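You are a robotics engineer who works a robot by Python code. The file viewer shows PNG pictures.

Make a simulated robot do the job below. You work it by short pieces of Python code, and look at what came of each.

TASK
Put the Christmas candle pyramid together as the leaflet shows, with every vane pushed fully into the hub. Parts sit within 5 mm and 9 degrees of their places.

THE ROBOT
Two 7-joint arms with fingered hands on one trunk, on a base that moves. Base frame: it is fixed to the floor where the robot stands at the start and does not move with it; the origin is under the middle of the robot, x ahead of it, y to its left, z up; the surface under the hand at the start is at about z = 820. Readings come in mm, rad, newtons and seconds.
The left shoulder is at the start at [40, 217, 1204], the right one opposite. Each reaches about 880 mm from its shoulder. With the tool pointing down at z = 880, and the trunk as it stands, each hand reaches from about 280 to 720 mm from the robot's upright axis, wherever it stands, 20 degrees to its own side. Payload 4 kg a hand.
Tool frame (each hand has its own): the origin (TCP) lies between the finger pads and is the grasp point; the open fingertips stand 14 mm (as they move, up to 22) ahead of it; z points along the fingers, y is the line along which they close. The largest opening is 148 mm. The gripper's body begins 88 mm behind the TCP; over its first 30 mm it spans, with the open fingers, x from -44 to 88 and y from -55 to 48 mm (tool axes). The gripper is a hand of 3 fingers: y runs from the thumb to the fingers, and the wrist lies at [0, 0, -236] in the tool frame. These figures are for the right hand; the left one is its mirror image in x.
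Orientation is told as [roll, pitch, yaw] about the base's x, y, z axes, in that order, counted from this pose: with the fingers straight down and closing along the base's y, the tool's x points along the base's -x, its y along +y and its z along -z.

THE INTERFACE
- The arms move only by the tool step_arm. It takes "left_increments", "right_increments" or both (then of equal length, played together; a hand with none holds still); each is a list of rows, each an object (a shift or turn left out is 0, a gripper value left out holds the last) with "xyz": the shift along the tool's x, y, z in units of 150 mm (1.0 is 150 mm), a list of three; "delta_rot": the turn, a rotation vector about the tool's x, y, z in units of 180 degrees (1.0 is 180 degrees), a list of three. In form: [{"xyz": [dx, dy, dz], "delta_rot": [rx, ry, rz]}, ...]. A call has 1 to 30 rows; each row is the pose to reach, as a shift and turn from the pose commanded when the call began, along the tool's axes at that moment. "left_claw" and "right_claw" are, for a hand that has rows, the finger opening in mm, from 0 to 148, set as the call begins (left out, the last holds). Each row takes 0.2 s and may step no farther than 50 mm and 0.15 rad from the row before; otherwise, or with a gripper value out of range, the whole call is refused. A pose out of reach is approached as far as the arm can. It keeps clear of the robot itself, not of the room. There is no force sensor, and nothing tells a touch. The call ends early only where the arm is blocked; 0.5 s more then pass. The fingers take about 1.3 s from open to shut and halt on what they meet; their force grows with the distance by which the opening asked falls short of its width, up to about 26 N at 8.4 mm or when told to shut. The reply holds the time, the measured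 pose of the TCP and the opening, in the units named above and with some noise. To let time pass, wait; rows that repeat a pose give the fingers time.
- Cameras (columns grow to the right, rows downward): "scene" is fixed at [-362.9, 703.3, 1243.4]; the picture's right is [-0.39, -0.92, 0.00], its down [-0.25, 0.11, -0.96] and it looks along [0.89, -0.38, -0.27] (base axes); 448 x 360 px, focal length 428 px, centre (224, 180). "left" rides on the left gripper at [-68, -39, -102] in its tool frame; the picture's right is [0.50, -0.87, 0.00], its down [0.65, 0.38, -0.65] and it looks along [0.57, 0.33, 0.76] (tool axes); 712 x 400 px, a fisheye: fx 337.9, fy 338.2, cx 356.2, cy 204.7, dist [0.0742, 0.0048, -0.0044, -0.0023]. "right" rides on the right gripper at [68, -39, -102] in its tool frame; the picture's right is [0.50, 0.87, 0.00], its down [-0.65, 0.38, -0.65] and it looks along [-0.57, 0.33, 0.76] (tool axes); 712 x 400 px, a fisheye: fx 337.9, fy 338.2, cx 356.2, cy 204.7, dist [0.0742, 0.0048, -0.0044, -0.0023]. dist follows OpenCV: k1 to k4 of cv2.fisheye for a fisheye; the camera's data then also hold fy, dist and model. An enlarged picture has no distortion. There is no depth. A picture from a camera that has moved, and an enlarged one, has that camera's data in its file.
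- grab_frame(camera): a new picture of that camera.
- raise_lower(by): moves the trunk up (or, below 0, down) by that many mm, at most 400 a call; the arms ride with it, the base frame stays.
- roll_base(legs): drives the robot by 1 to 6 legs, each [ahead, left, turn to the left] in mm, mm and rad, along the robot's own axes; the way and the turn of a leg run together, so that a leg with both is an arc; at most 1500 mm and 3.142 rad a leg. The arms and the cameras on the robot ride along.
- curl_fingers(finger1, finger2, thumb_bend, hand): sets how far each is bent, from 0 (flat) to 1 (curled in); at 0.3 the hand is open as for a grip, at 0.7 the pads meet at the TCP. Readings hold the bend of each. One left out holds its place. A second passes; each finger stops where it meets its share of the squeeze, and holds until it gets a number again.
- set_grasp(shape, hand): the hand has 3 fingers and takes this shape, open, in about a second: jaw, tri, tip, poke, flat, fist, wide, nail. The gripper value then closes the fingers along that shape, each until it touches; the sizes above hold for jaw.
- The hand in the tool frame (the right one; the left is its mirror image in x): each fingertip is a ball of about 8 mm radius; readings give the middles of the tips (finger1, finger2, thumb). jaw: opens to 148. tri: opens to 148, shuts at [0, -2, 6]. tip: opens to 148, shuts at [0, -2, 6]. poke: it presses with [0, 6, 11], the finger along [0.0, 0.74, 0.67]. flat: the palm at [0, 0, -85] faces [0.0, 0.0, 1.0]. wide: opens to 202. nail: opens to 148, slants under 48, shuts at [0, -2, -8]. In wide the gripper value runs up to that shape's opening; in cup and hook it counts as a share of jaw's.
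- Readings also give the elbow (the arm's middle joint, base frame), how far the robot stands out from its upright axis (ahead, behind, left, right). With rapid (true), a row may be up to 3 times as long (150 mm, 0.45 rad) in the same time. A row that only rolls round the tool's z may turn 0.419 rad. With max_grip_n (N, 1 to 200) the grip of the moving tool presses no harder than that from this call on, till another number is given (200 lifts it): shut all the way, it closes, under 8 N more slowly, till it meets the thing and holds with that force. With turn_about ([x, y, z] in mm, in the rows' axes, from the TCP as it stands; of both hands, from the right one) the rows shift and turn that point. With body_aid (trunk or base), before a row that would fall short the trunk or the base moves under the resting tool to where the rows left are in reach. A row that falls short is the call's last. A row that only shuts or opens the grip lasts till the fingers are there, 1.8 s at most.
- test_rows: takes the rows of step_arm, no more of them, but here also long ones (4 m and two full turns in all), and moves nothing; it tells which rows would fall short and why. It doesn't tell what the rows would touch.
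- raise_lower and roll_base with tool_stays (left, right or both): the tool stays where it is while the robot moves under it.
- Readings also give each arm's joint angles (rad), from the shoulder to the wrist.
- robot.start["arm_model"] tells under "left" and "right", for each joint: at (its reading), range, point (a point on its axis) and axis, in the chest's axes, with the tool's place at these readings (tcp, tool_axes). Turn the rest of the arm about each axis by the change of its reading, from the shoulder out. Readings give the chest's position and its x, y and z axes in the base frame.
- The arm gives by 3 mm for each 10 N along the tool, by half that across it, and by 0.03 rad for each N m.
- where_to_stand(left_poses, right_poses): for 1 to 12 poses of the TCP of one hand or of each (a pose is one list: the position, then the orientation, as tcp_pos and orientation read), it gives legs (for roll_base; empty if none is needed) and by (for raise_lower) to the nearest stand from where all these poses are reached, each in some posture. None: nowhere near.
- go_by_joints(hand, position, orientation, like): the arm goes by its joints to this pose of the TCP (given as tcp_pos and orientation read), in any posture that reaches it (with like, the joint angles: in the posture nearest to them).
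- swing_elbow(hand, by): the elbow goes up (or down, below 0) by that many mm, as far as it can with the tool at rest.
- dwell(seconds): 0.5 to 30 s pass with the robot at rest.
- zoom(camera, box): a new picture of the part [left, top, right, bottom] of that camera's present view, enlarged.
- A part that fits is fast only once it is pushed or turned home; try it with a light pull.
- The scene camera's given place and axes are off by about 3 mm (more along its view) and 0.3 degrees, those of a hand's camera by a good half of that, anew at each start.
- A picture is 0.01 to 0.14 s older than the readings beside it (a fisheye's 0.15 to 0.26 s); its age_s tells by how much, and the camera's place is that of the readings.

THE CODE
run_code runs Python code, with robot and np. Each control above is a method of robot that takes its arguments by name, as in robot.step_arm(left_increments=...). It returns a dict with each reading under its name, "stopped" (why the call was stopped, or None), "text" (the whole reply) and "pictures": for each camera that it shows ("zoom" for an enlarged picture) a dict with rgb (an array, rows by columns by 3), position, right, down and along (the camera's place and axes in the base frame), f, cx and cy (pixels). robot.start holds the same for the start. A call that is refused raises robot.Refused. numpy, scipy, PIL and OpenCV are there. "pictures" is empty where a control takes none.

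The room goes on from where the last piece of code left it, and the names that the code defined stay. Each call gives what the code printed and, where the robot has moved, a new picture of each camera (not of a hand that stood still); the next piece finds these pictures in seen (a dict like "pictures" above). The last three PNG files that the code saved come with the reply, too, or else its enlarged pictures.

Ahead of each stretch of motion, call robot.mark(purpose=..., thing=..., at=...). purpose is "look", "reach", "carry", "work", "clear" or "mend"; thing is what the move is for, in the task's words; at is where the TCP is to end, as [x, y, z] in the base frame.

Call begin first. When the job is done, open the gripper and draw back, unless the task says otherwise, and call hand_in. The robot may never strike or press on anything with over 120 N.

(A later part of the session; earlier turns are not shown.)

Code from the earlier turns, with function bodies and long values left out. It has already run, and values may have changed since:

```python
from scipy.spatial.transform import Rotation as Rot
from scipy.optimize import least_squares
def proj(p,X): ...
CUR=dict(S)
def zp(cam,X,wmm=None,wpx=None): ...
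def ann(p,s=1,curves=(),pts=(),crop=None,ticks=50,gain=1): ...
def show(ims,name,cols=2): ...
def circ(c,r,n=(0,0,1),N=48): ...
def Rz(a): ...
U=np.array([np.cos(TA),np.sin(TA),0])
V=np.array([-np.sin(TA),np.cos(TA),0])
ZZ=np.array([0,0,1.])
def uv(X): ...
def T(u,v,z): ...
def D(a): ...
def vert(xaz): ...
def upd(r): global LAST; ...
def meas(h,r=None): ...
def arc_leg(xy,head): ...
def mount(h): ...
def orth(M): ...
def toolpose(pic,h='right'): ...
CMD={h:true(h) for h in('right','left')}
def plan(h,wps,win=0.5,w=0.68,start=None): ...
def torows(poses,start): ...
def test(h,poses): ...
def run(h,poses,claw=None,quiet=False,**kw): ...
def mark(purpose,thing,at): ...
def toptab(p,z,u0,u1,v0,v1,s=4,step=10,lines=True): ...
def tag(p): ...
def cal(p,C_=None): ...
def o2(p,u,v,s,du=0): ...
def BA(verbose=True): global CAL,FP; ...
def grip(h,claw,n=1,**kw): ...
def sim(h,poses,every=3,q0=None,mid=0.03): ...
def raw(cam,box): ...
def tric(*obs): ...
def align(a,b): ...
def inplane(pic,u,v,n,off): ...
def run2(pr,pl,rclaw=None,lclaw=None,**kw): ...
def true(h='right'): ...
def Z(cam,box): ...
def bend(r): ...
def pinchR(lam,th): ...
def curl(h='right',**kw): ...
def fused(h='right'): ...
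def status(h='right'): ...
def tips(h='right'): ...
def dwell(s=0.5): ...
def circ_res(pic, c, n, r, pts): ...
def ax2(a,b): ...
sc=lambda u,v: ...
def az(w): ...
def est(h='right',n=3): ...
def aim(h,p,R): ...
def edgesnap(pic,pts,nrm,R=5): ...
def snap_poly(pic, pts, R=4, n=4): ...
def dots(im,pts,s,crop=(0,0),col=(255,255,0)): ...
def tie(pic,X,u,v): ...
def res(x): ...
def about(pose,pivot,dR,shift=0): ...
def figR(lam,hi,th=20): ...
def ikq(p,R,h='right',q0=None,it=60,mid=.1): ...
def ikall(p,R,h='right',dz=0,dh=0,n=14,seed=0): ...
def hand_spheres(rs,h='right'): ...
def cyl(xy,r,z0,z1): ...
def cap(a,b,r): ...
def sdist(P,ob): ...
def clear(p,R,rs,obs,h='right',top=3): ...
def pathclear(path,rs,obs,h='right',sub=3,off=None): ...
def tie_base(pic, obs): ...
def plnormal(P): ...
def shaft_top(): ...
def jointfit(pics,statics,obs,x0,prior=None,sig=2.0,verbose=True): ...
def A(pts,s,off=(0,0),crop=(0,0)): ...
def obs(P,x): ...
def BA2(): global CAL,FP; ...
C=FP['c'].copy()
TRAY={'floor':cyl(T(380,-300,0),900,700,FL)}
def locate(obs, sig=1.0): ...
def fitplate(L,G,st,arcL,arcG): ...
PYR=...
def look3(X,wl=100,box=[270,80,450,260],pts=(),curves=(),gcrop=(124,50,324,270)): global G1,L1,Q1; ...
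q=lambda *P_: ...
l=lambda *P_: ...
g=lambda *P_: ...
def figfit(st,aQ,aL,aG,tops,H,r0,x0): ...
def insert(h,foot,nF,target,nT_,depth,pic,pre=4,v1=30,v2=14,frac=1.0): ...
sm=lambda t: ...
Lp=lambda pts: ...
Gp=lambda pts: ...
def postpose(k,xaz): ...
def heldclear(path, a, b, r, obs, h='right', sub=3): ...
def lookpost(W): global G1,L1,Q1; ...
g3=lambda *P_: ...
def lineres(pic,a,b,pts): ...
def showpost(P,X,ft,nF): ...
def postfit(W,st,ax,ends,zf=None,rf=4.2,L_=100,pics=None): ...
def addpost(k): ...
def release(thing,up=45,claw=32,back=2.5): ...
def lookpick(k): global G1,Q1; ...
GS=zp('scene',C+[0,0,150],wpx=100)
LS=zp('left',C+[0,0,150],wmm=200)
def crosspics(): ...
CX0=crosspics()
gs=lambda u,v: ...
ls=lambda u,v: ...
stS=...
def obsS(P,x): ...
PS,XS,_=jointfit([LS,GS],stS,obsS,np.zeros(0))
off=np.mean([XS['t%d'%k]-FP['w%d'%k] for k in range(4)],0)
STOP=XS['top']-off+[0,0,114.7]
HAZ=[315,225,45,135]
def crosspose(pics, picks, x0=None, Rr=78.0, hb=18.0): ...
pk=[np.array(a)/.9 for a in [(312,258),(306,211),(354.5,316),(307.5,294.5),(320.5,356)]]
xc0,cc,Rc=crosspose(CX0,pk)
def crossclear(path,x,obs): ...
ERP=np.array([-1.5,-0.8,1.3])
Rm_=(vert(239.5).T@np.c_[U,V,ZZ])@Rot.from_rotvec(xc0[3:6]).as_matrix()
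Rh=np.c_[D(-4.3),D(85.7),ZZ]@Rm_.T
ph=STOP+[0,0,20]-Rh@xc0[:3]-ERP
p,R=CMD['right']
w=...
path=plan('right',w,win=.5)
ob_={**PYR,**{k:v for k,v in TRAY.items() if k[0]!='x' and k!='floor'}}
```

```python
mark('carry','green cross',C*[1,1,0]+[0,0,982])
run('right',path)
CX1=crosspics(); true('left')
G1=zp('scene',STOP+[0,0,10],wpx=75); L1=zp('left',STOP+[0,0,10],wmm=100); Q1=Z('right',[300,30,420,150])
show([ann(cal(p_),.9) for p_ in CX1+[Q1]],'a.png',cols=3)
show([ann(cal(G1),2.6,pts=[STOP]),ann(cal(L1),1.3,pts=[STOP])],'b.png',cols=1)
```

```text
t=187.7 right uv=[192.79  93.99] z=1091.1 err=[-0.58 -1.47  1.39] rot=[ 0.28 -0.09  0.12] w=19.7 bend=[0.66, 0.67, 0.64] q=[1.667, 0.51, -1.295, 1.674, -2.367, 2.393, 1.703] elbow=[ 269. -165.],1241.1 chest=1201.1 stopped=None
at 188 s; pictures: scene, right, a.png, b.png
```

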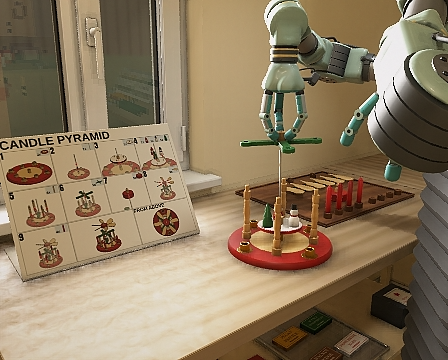

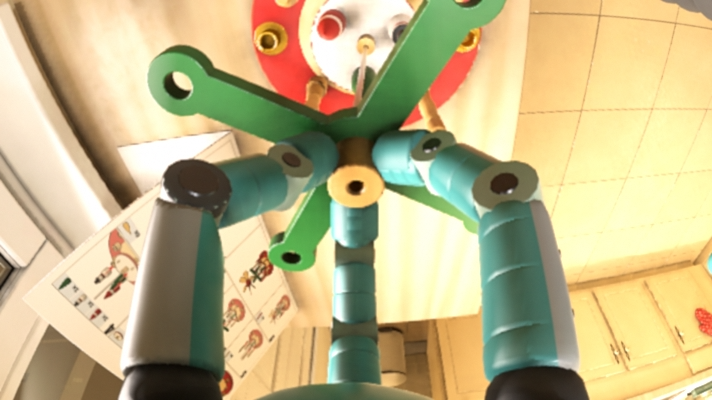

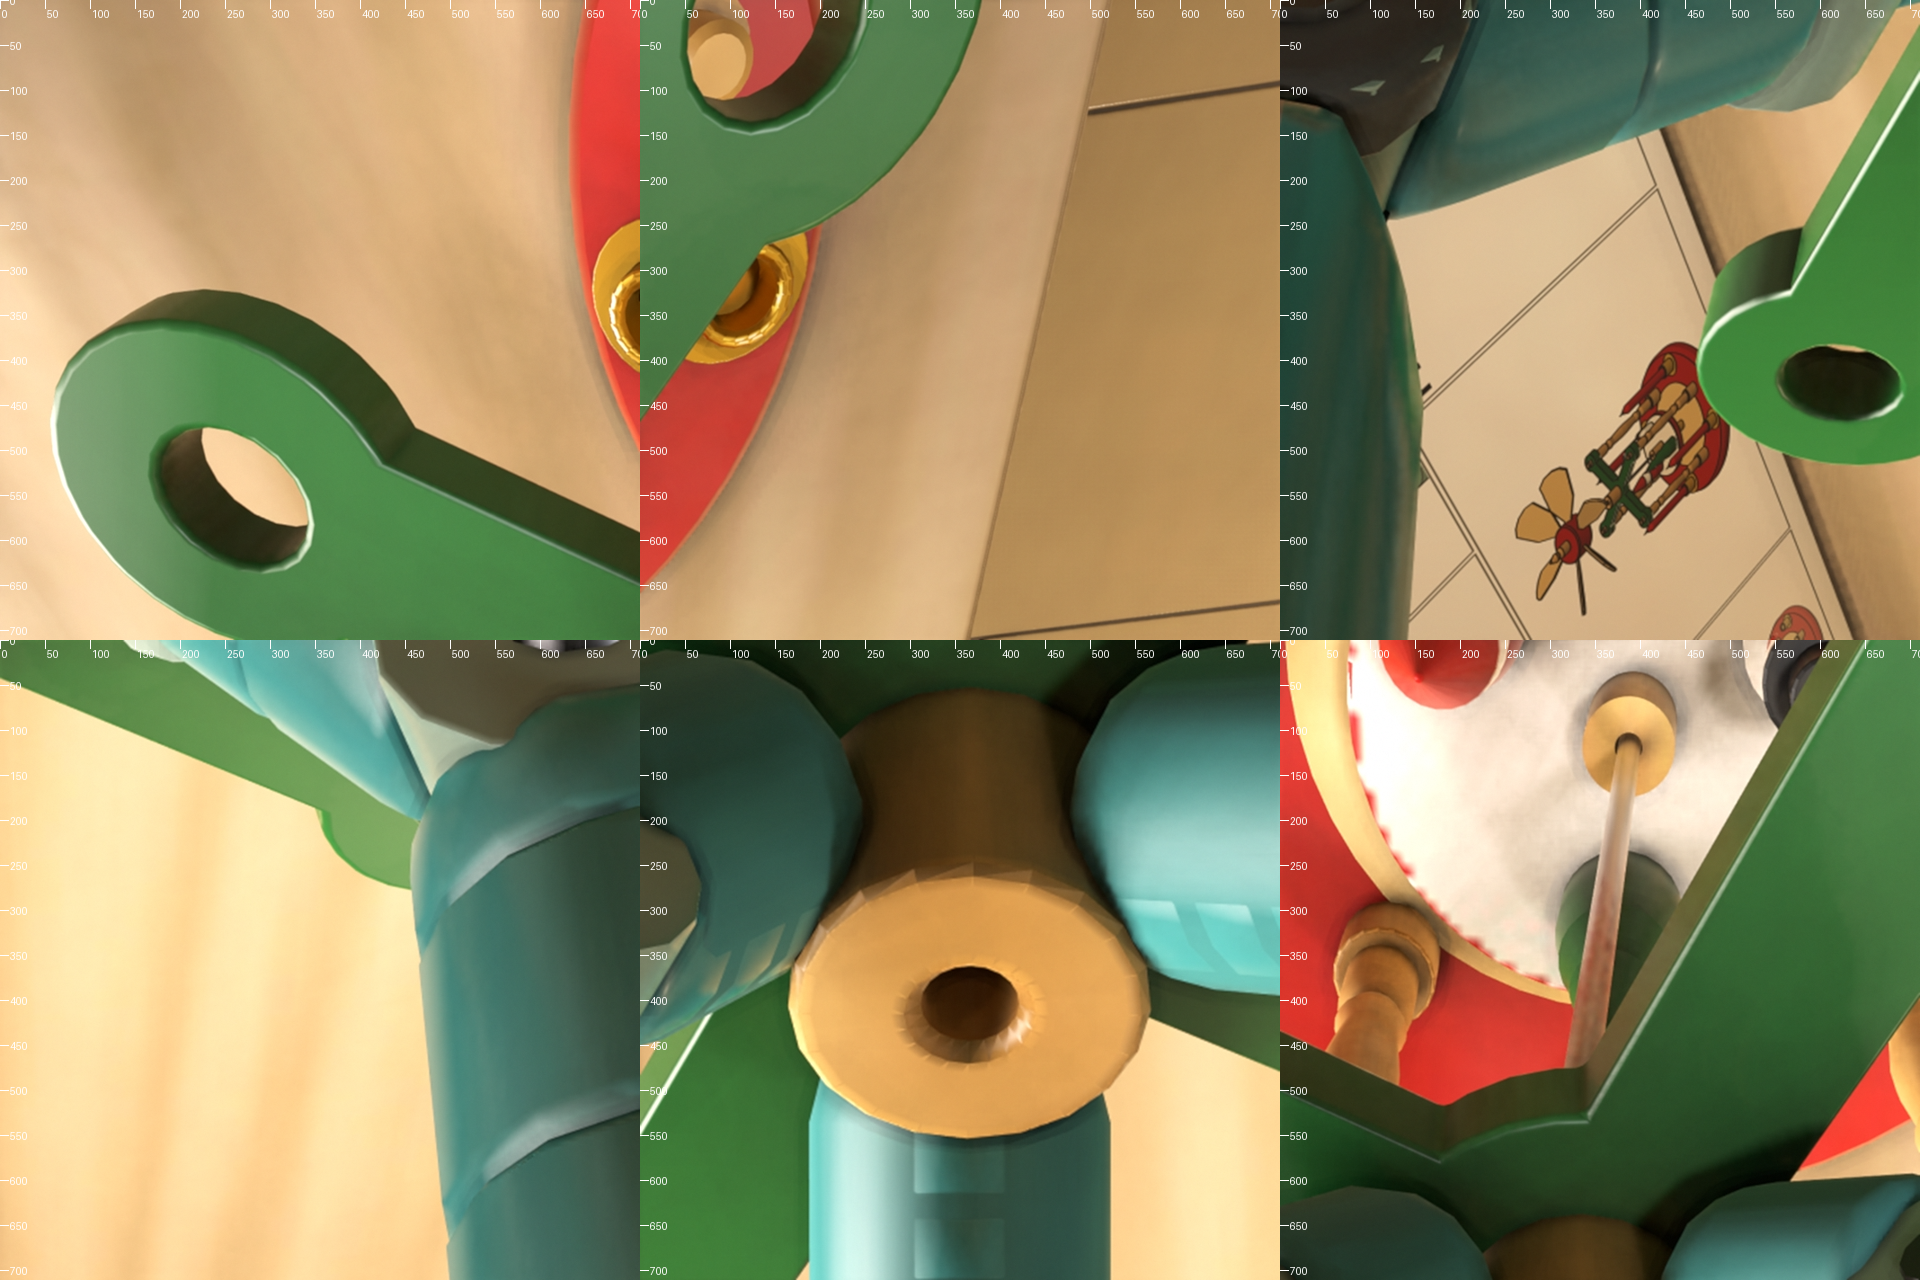

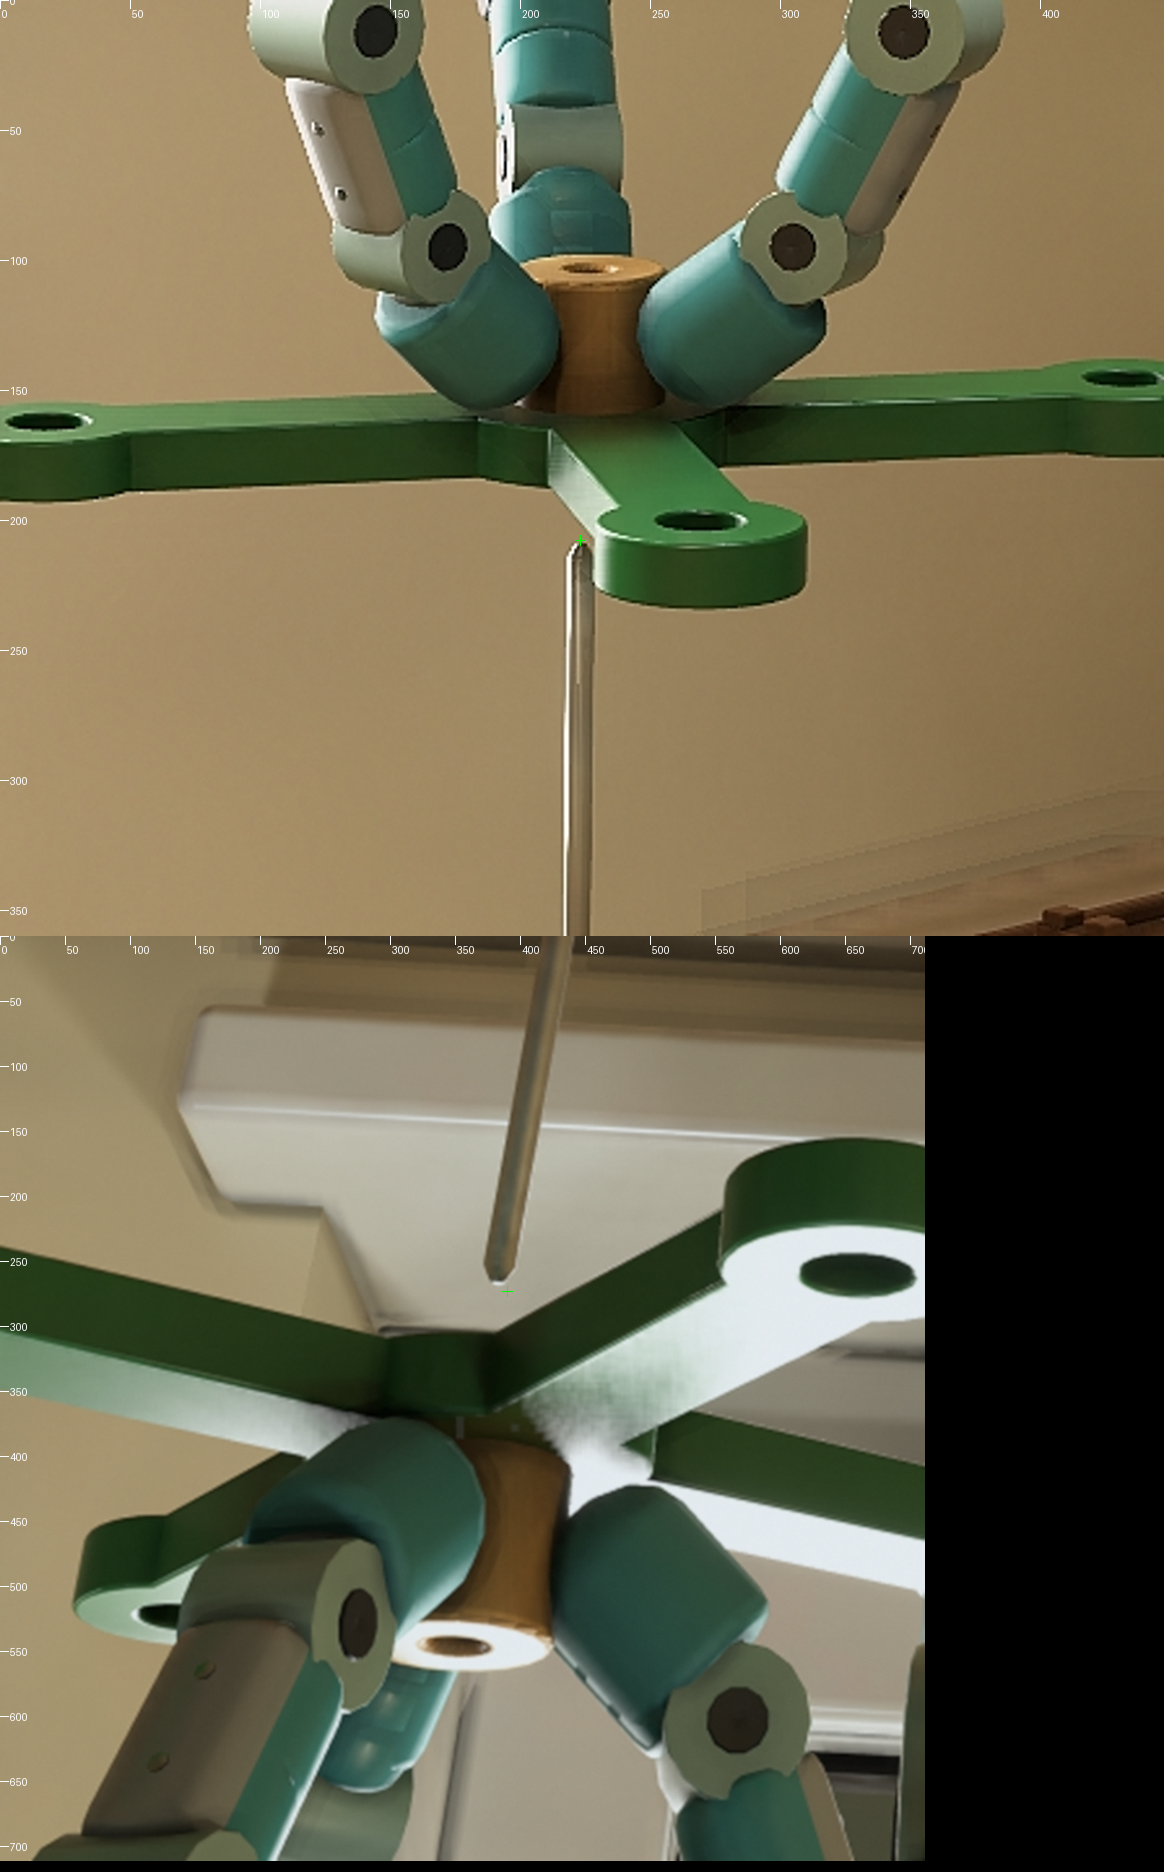

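```python
f0=CUR['right']; true('right'); f1=CUR['right']
CX2=crosspics()
r=robot.grab_frame(camera='scene'); print(r['time'] if 'time' in r else r['text'][:200])
show([ann(cal(CX1[0]),.9),ann(cal(CX2[0]),.9),ann(cal(CX1[2]),.9),ann(cal(CX2[2]),.9)],'a.png',cols=2)
G2=zp('scene',T(300,-300,880),wpx=170); ann(G2,2.5).save('b.png')
```

```text
taken
at 188 s; pictures: a.png, b.png
```

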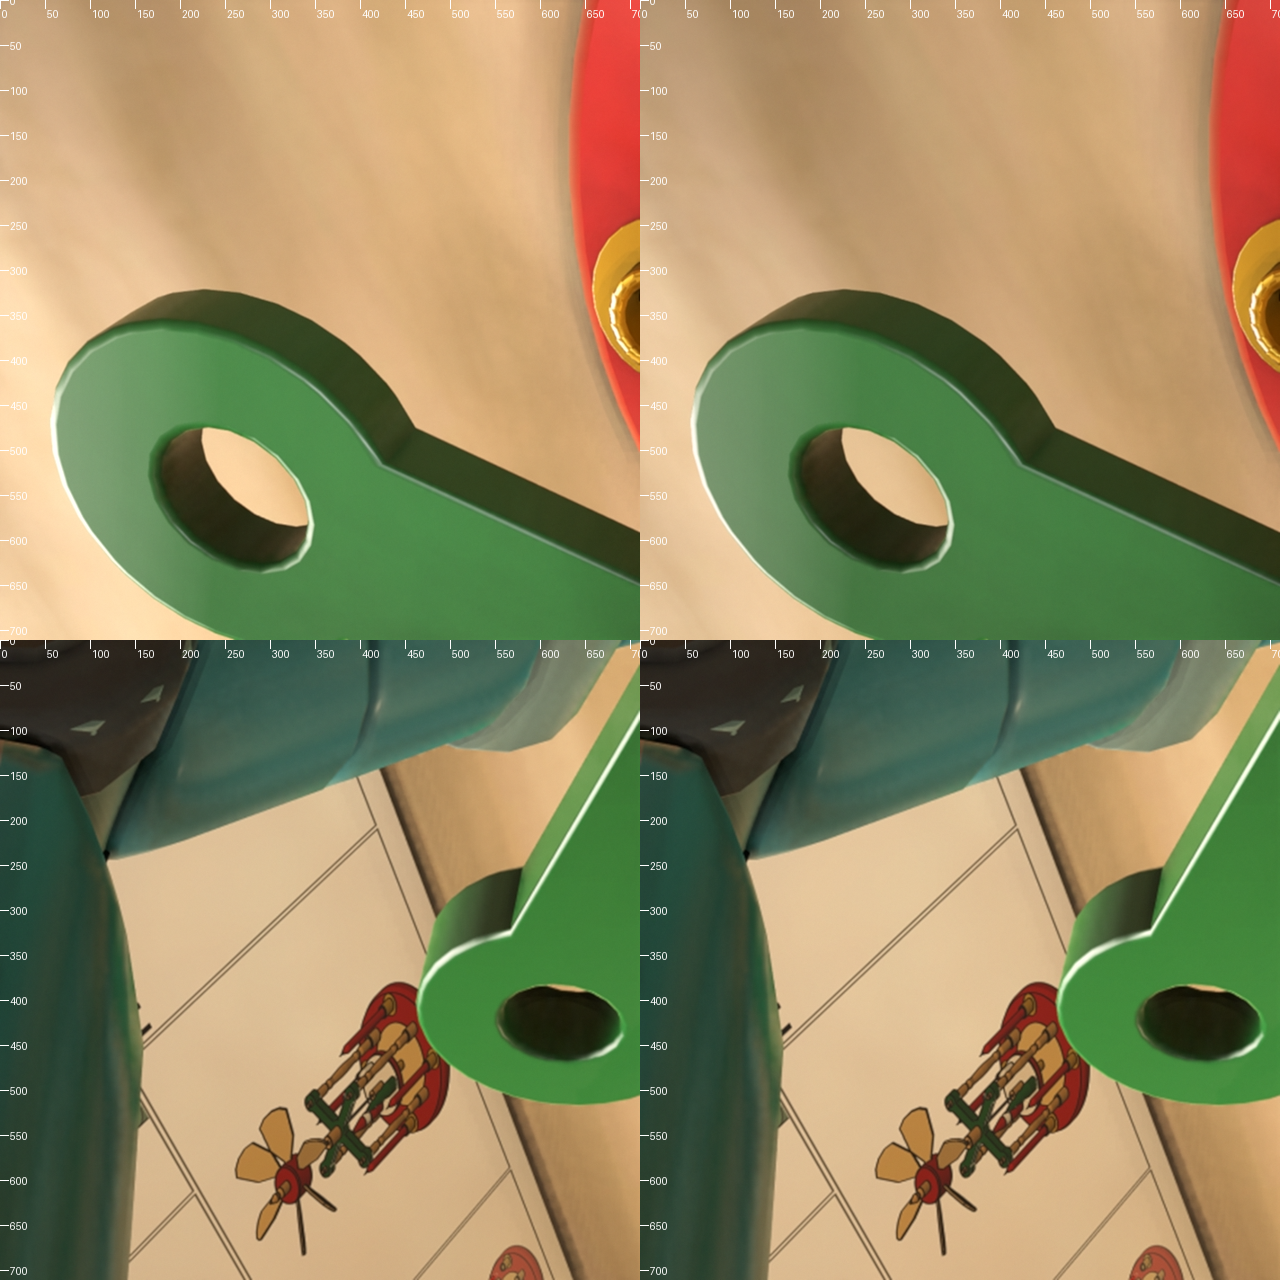

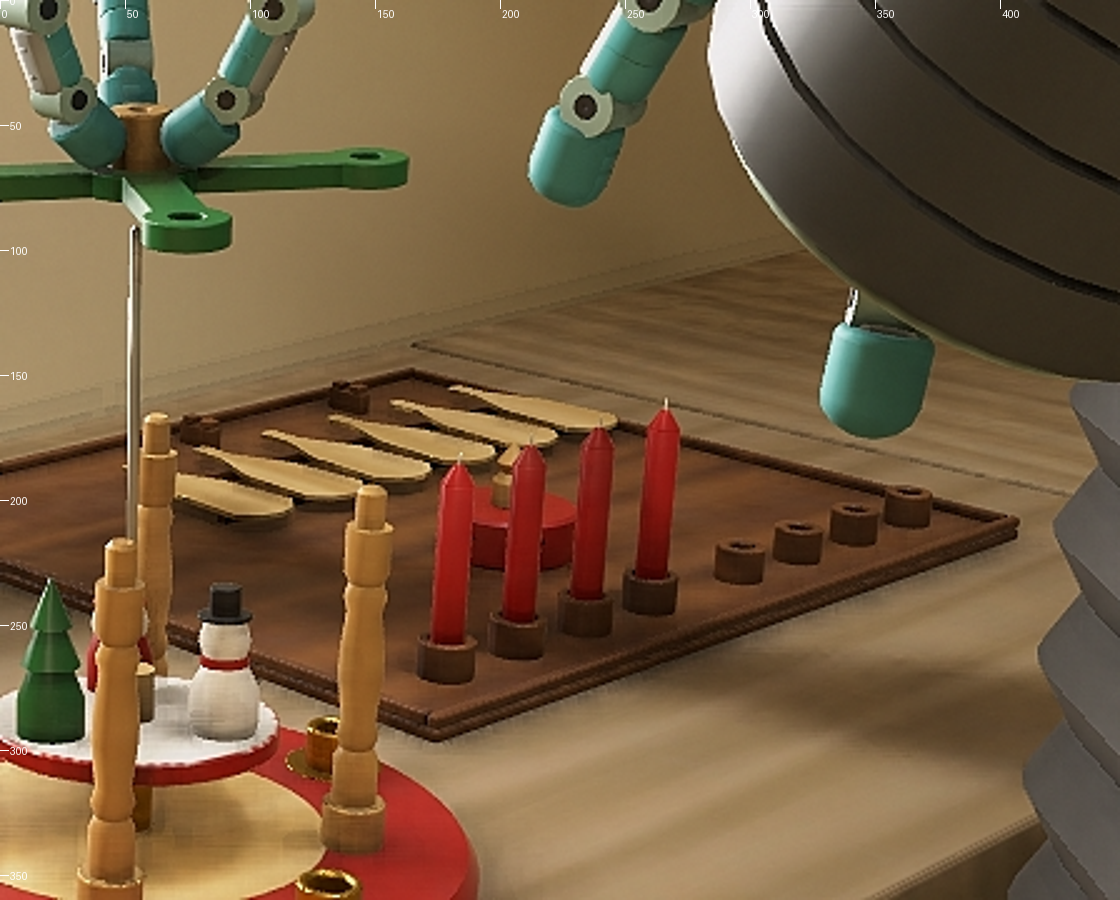

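```python
def shifted(p_,t):
    q_=dict(cal(p_)); q_['position']=q_['position']+t; return q_
CIDX={'right':0,'left':1,'scene':2}
def basepos(pics):
    # all zooms of one camera share one pose (they differ only by reading noise): use the first as reference
    ref={}
    for p_ in pics: ref.setdefault(p_['cam'],p_)
    return ref
MH=[np.r_[78*np.cos(np.radians(a)),78*np.sin(np.radians(a)),0] for a in HAZ]
def crossjoint(hobs,sobs,lobs,c0,yaw0,stat0,hb=19.3,sig=1.5):
    names=list(stat0)
    def un(z):
        c=z[:3]; Rc=Rot.from_rotvec([z[3],z[4],0]).as_matrix()@np.c_[D(np.degrees(z[5])),D(np.degrees(z[5])+90),ZZ]
        return c,Rc,z[6],z[7:16].reshape(3,3),dict(zip(names,z[16:].reshape(-1,3)))
    def res(z):
        c,Rc,h_,sh,S_=un(z); r=list(sh.ravel()/sig*.7)+[(h_-hb)/.5]
        for pic,i,px in hobs:
            P_=shifted(pic,sh[CIDX[pic['cam']]]); sc=P_['f']/np.linalg.norm(c-P_['position'])
            cen=c+Rc@(MH[i] if i<4 else np.r_[0,0,h_]); e=proj(P_,circ(cen,5.9 if i<4 else 4.2,Rc[:,2])); r+=list(((e.min(0)+e.max(0))/2-px)/sc/.2)
        for pic,k,px in sobs:
            P_=shifted(pic,sh[CIDX[pic['cam']]]); sc=P_['f']/np.linalg.norm(S_[k]-P_['position']); r+=list((proj(P_,S_[k])[0]-px)/sc/.2)
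        for pic,a,b,px in lobs:
            P_=shifted(pic,sh[CIDX[pic['cam']]]); sc=P_['f']/np.linalg.norm(S_[b]-P_['position']); r+=[e/sc/.2 for e in lineres(P_,S_[a],S_[b],px)]
        for k in names: r+=list((S_[k]-stat0[k][0])/stat0[k][1])
        return r
    s=least_squares(res,np.r_[c0,0,0,np.radians(yaw0),hb,np.zeros(9),np.ravel([stat0[k][0] for k in names])],loss='soft_l1')
    c,Rc,h_,sh,S_=un(s.x); print('res',s.fun[10:].round(1)); print('shifts',sh.ravel(),'hb',round(h_,1),'yaw',az(Rc[:,0]).round(2),'tilt',np.degrees(Rc[:2,2]))
    return c,Rc,sh,S_
a9=lambda u,v,c=0,r_=0:np.array([u-640*c,v-640*r_])/.9
g26=lambda u,v:np.array([u,v])/2.6; l13=lambda u,v:np.array([u,v-936])/1.3
print([ (p_['position']-CX1[0]['position']).round(2) for p_ in CX1+[Q1]])
hobs=[(CX1[0],0,a9(231.5,500)),(CX1[2],2,a9(1840,383,2)),(CX1[4],4,a9(970.5,1013,1,1)),(G1,2,g26(48,421)),(G1,3,g26(701,521)),(G1,1,g26(1122,377)),(G1,4,g26(591,268)),(L1,3,l13(858,1274)),(L1,4,l13(454,1645))]
sobs=[(G1,'tip',g26(580,541)),(L1,'tip',l13(498,1283)),(Q1,'low',a9(1629,745,2,1))]
lobs=[(G1,'low','tip',g26(578,900)),(L1,'low','tip',l13(551,960)),(Q1,'low','tip',a9(1579,1060,2,1))]
low0=C+(STOP-C)*(896.5-859.4)/(STOP[2]-859.4)
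cc,Rc,sh,S_=crossjoint(hobs,sobs,lobs,STOP+[0,0,20],13,{'tip':(STOP,2.0),'low':(low0,1.5)})
under=cc-Rc[:,2]*10; print('underside - tip',under-S_['tip'],'tip',S_['tip']-STOP)
```

```text
[array([0., 0., 0.]), array([0., 0., 0.]), array([0., 0., 0.]), array([0., 0., 0.]), array([0., 0., 0.]), array([0., 0., 0.])]
res [-0.  -0.1  0.7  0.3 -0.5 -0.1  0.1 -0.  -0.2 -0.6  1.   0.1 -1.  -0.1  0.1 -0.8 -0.1  0.1 -0.2  0.9 -0.7  0.6 -0.   0.  -0.4  0.8  0.2  0.5 -0.1 -0.4  0.7
 -0.9 -0.1]
shifts [-1.9   0.61  0.59 -0.57  0.99  0.54 -0.88  0.82 -0.06] hb 19.1 yaw 11.23 tilt [-1.01  2.17]
underside - tip [-2.1   0.44 11.45] tip [ 1.07 -0.17 -0.73]
at 188 s; pictures: none, as the robot has not moved
```

```python
p,R=CMD['right']; pt,Rt=toolpose(CX1[0]); pt=pt+sh[0]
pv=p+(under-pt)
dR=np.c_[D(-4.3),D(85.7),ZZ]@Rc.T
d=under-S_['tip']; sdir=(S_['tip']-S_['low']); sdir/=sdir[2]
p1,R1=about((p,R),pv,dR,-d*[1,1,0])
path=plan('right',[(p1-[0,0,d[2]-6],R1,25,.35),(p1-[0,0,d[2]-2],R1,15),(p1-[0,0,d[2]]-sdir*10,R1,22)],win=.35); print(len(path))
run('right',path)
CX1=crosspics(); true('left')
G1=zp('scene',STOP+[0,0,-5],wpx=100); L1=zp('left',STOP+[0,0,-5],wmm=130)
show([ann(cal(G1),2.6,pts=[STOP]),ann(cal(L1),1.3,pts=[STOP])],'b.png',cols=1)
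```

```text
10
t=190.0 right uv=[194.33  91.75] z=1070.2 err=[-0.57 -1.69  1.93] rot=[-0.2   0.13  0.29] w=18.7 bend=[0.66, 0.67, 0.65] q=[1.602, 0.539, -1.26, 1.731, -2.391, 2.349, 2.014] elbow=[ 270. -174.],1221.9 chest=1199.5 stopped=None
at 190 s; pictures: scene, right, b.png
```

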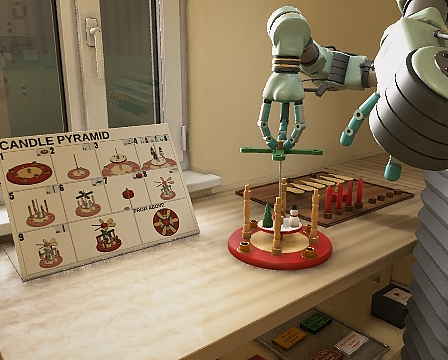

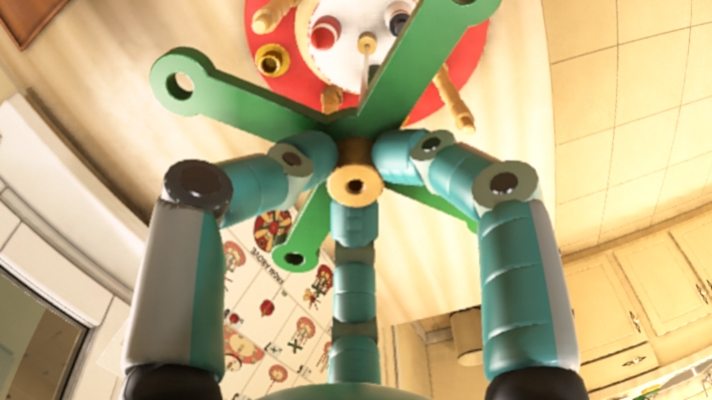

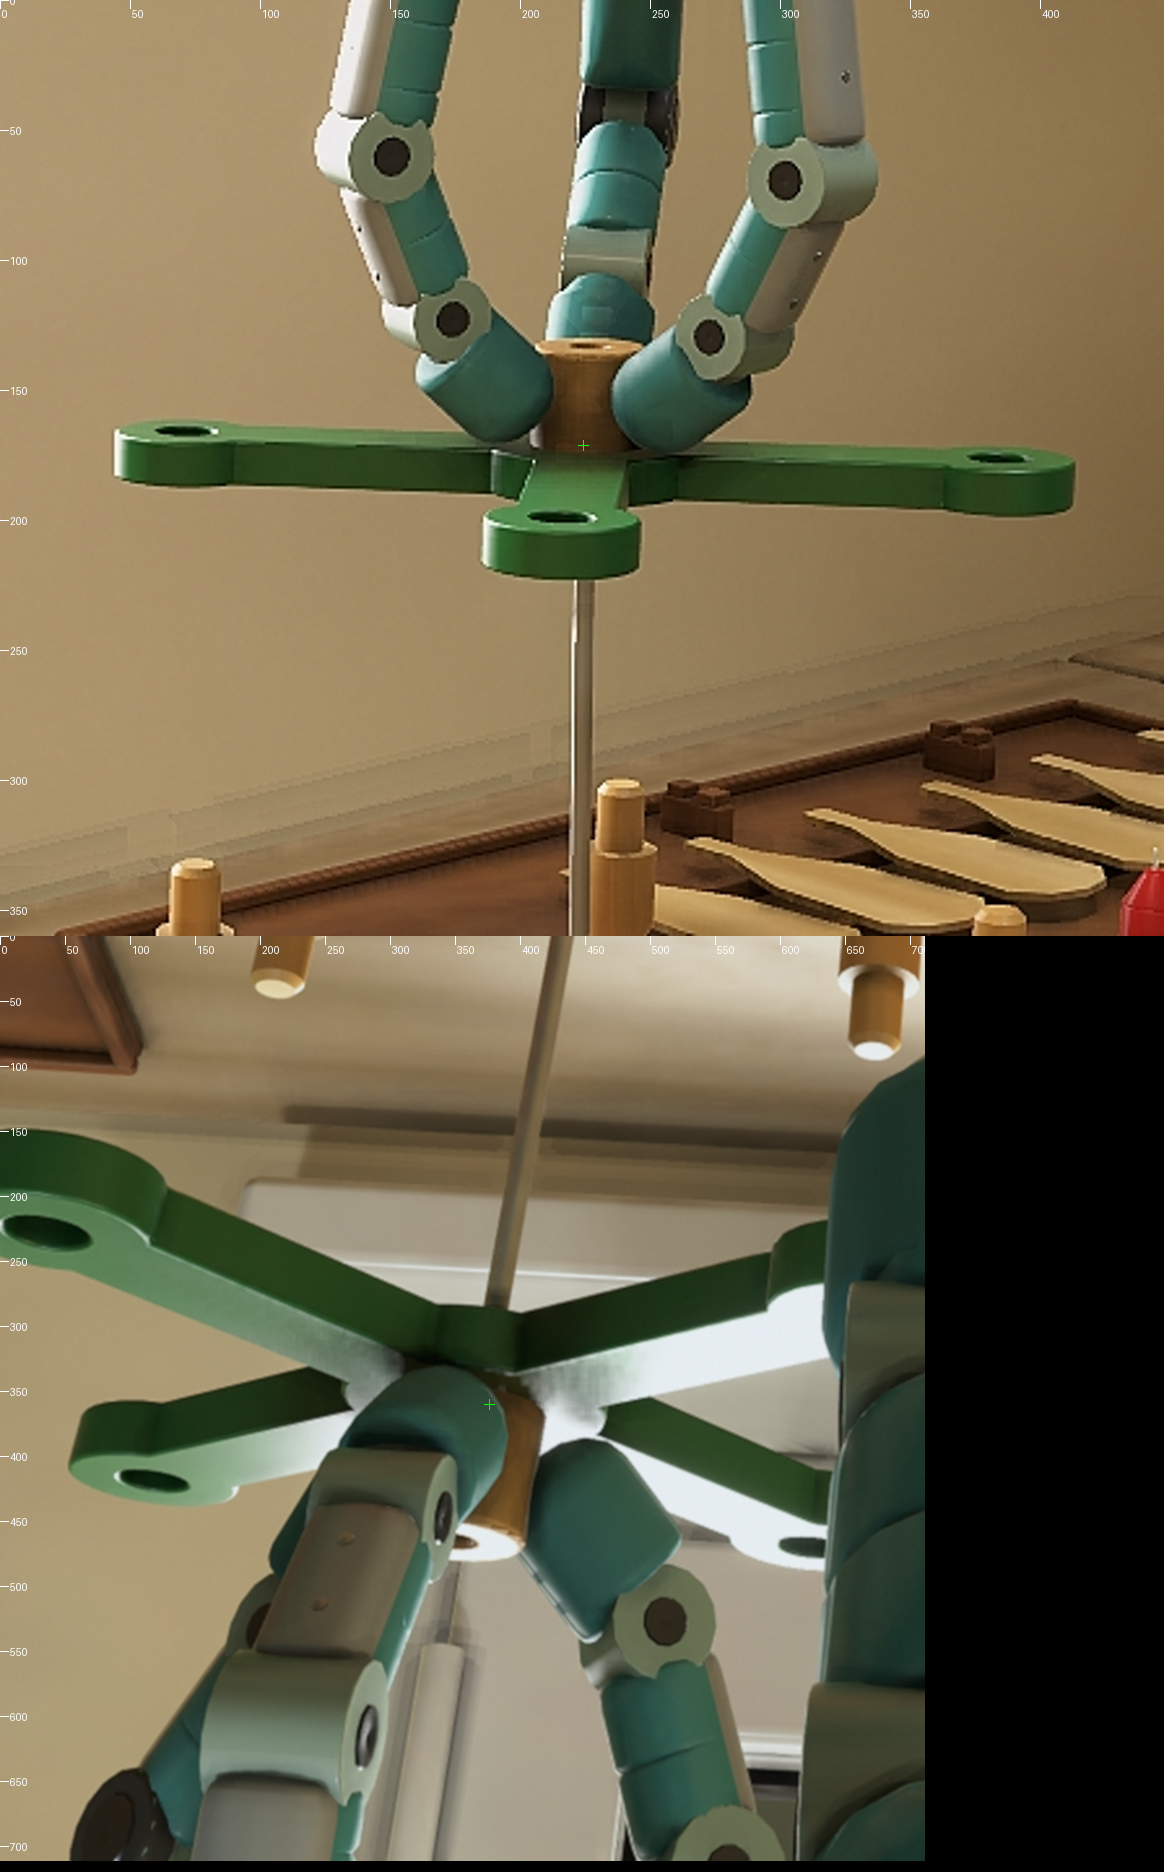

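```python
p,R=CMD['right']; cen=STOP-sdir*10; pv=p+R@xc0[:3]
shf=(C-cen)*[1,1,0]
p1,R1=about((p,R),pv,Rz(np.radians(-1.0)),shf)
path=plan('right',[(p1-[0,0,20],R1,40),(p1-[0,0,55],R1,70),(p1-[0,0,67.5],R1,35)],win=.4); print(len(path))
run('right',path)
def lookcross():
    global CX1,G1,L1
    CX1=[Z('right',b) for b in ([125,30,235,140],[410,0,520,110],[245,205,345,305],[305,130,405,230])]; true('left')
    G1=zp('scene',C+[0,0,118],wpx=110); L1=zp('left',C+[0,0,118],wmm=190)
    show([ann(cal(p_),.9) for p_ in CX1],'a.png',cols=2)
    ann(cal(G1),4,crop=(0,80,448,280)).save('b.png'); ann(cal(L1),2.5,crop=(0,130,712,560)).save('c.png')
lookcross()
```

```text
10
t=192.3 right uv=[182.02  96.14] z=1001.5 err=[-2.56 -1.65  0.75] rot=[-0.19  0.11  0.28] w=18.7 bend=[0.66, 0.67, 0.65] q=[1.452, 0.532, -1.265, 1.792, -2.457, 2.253, 2.108] elbow=[ 270. -174.],1170.2 chest=1199.6 stopped=None
at 192 s; pictures: scene, right, a.png, b.png, c.png
```

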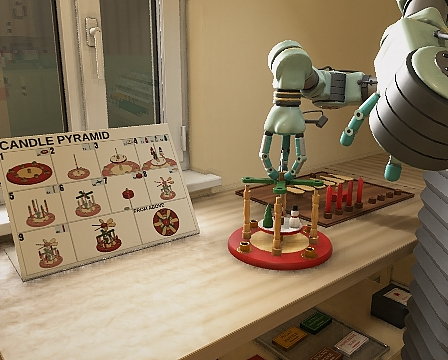

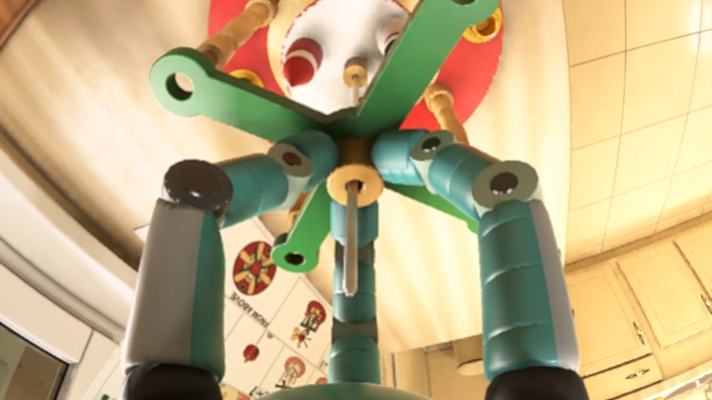

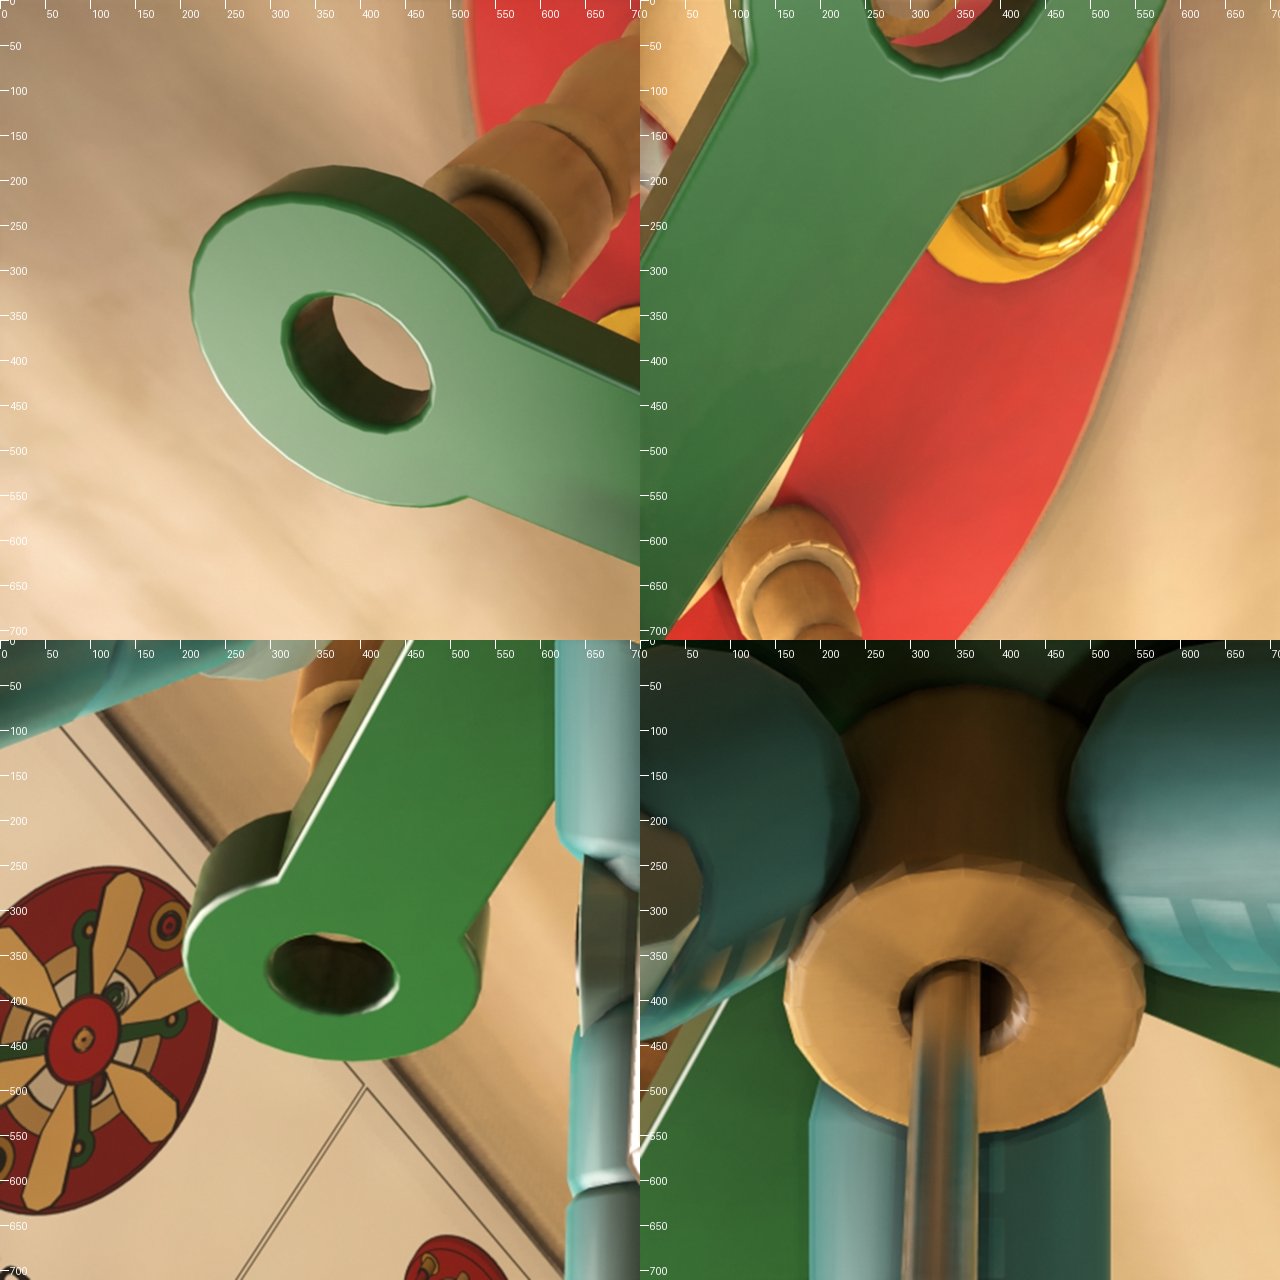

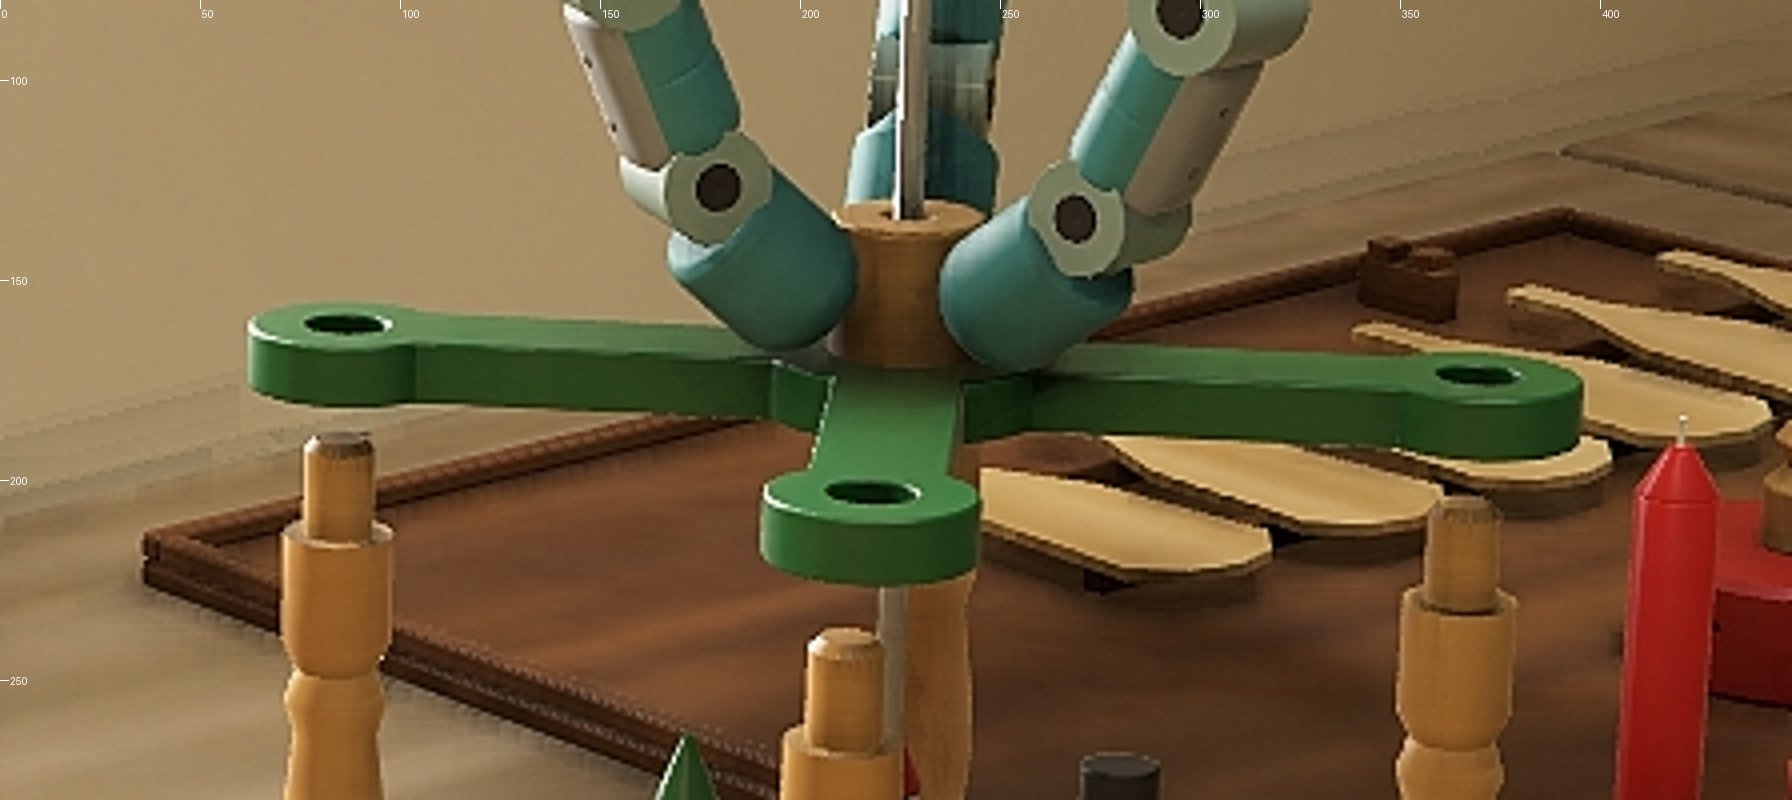

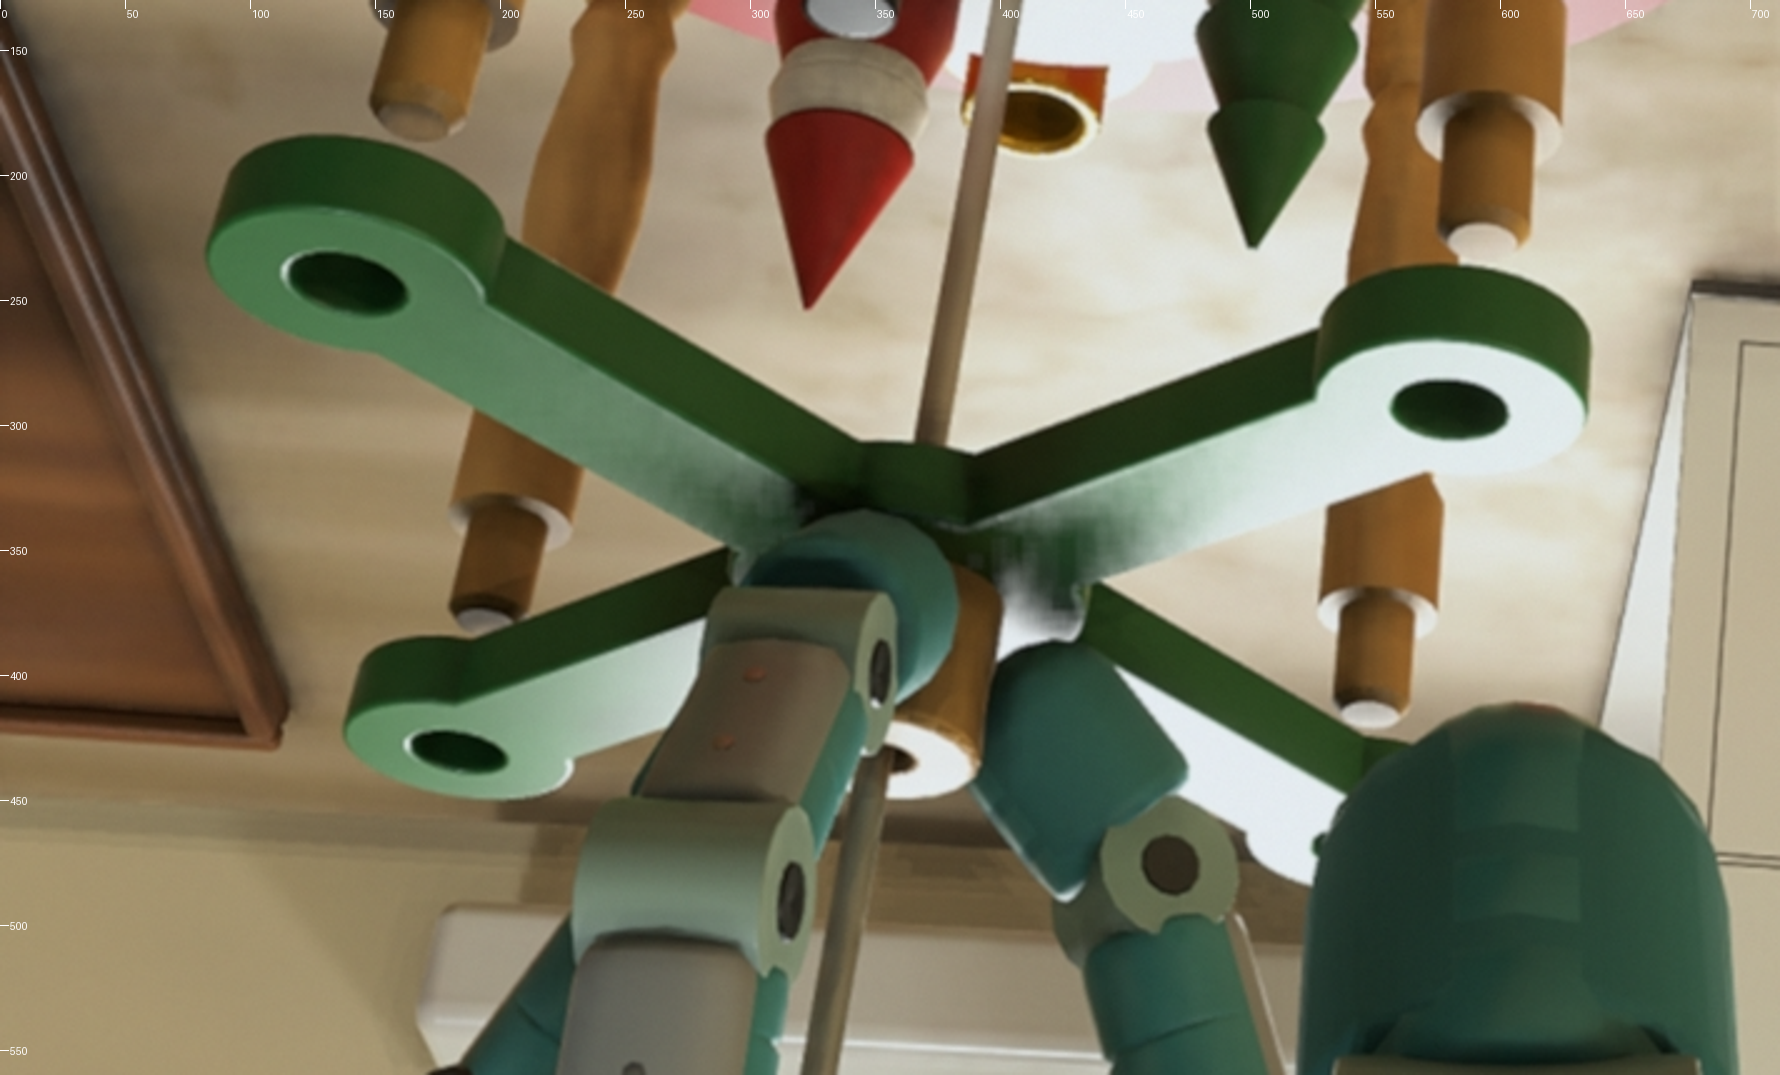

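```python
g4=lambda u,v:np.array([u/4,v/4+80]); l25=lambda u,v:np.array([u/2.5,v/2.5+130])
hobs=[(CX1[0],0,a9(358.5,363)),(CX1[2],2,a9(333,974,0,1)),(CX1[3],4,a9(965,1008,1,1)),(G1,2,g4(348,324)),(G1,3,g4(873,493)),(G1,1,g4(1477,374)),(G1,4,g4(909,214)),(L1,1,l25(346,283)),(L1,3,l25(1450,409)),(L1,0,l25(459,752))]
sobs=[(G1,'t1',g4(339,438)),(G1,'t2',g4(845,636)),(G1,'t3',g4(1465,502)),(L1,'t3',l25(413,121)),(L1,'t2',l25(1482,243)),(L1,'t0',l25(485,620)),(L1,'t1',l25(1371,713))]
stat={'t%d'%k:(FP['w%d'%k]+[0,0,114.6],.4) for k in range(4)}
cc,Rc,sh,S_=crossjoint(hobs,sobs,[],C+[0,0,125],-4.3,stat,hb=19.1)
for i,k in ((0,0),(1,3),(2,1),(3,2)): print(i,(cc+Rc@(MH[i]-[0,0,10])-S_['t%d'%k]).round(2))
```

```text
res [-0.7  0.7  0.7 -0.3  0.3 -0.4 -0.4 -0.3 -0.4 -1.7 -0.1 -2.4 -0.5 -0.4  0.2 -1.6  0.  -2.9 -0.9 -1.9  0.4  1.8  0.9  1.6  0.3  1.2  0.1  0.7  0.7  2.3 -0.
  0.4 -0.2  3.3 -0.4 -0.  -0.9 -0.1  0.6 -0.2  0.7 -0.5  0.1  0.2 -0.2  0.6]
shifts [-0.57 -0.03  1.99 -1.77  1.02  0.76 -1.06  0.58  0.79] hb 19.0 yaw 357.13 tilt [ 1.43 -0.48]
0 [1.72 0.49 6.21]
1 [ 2.09 -2.14  8.17]
2 [-1.16 -0.41  7.38]
3 [-0.91 -2.58  9.81]
at 192 s; pictures: none, as the robot has not moved
```

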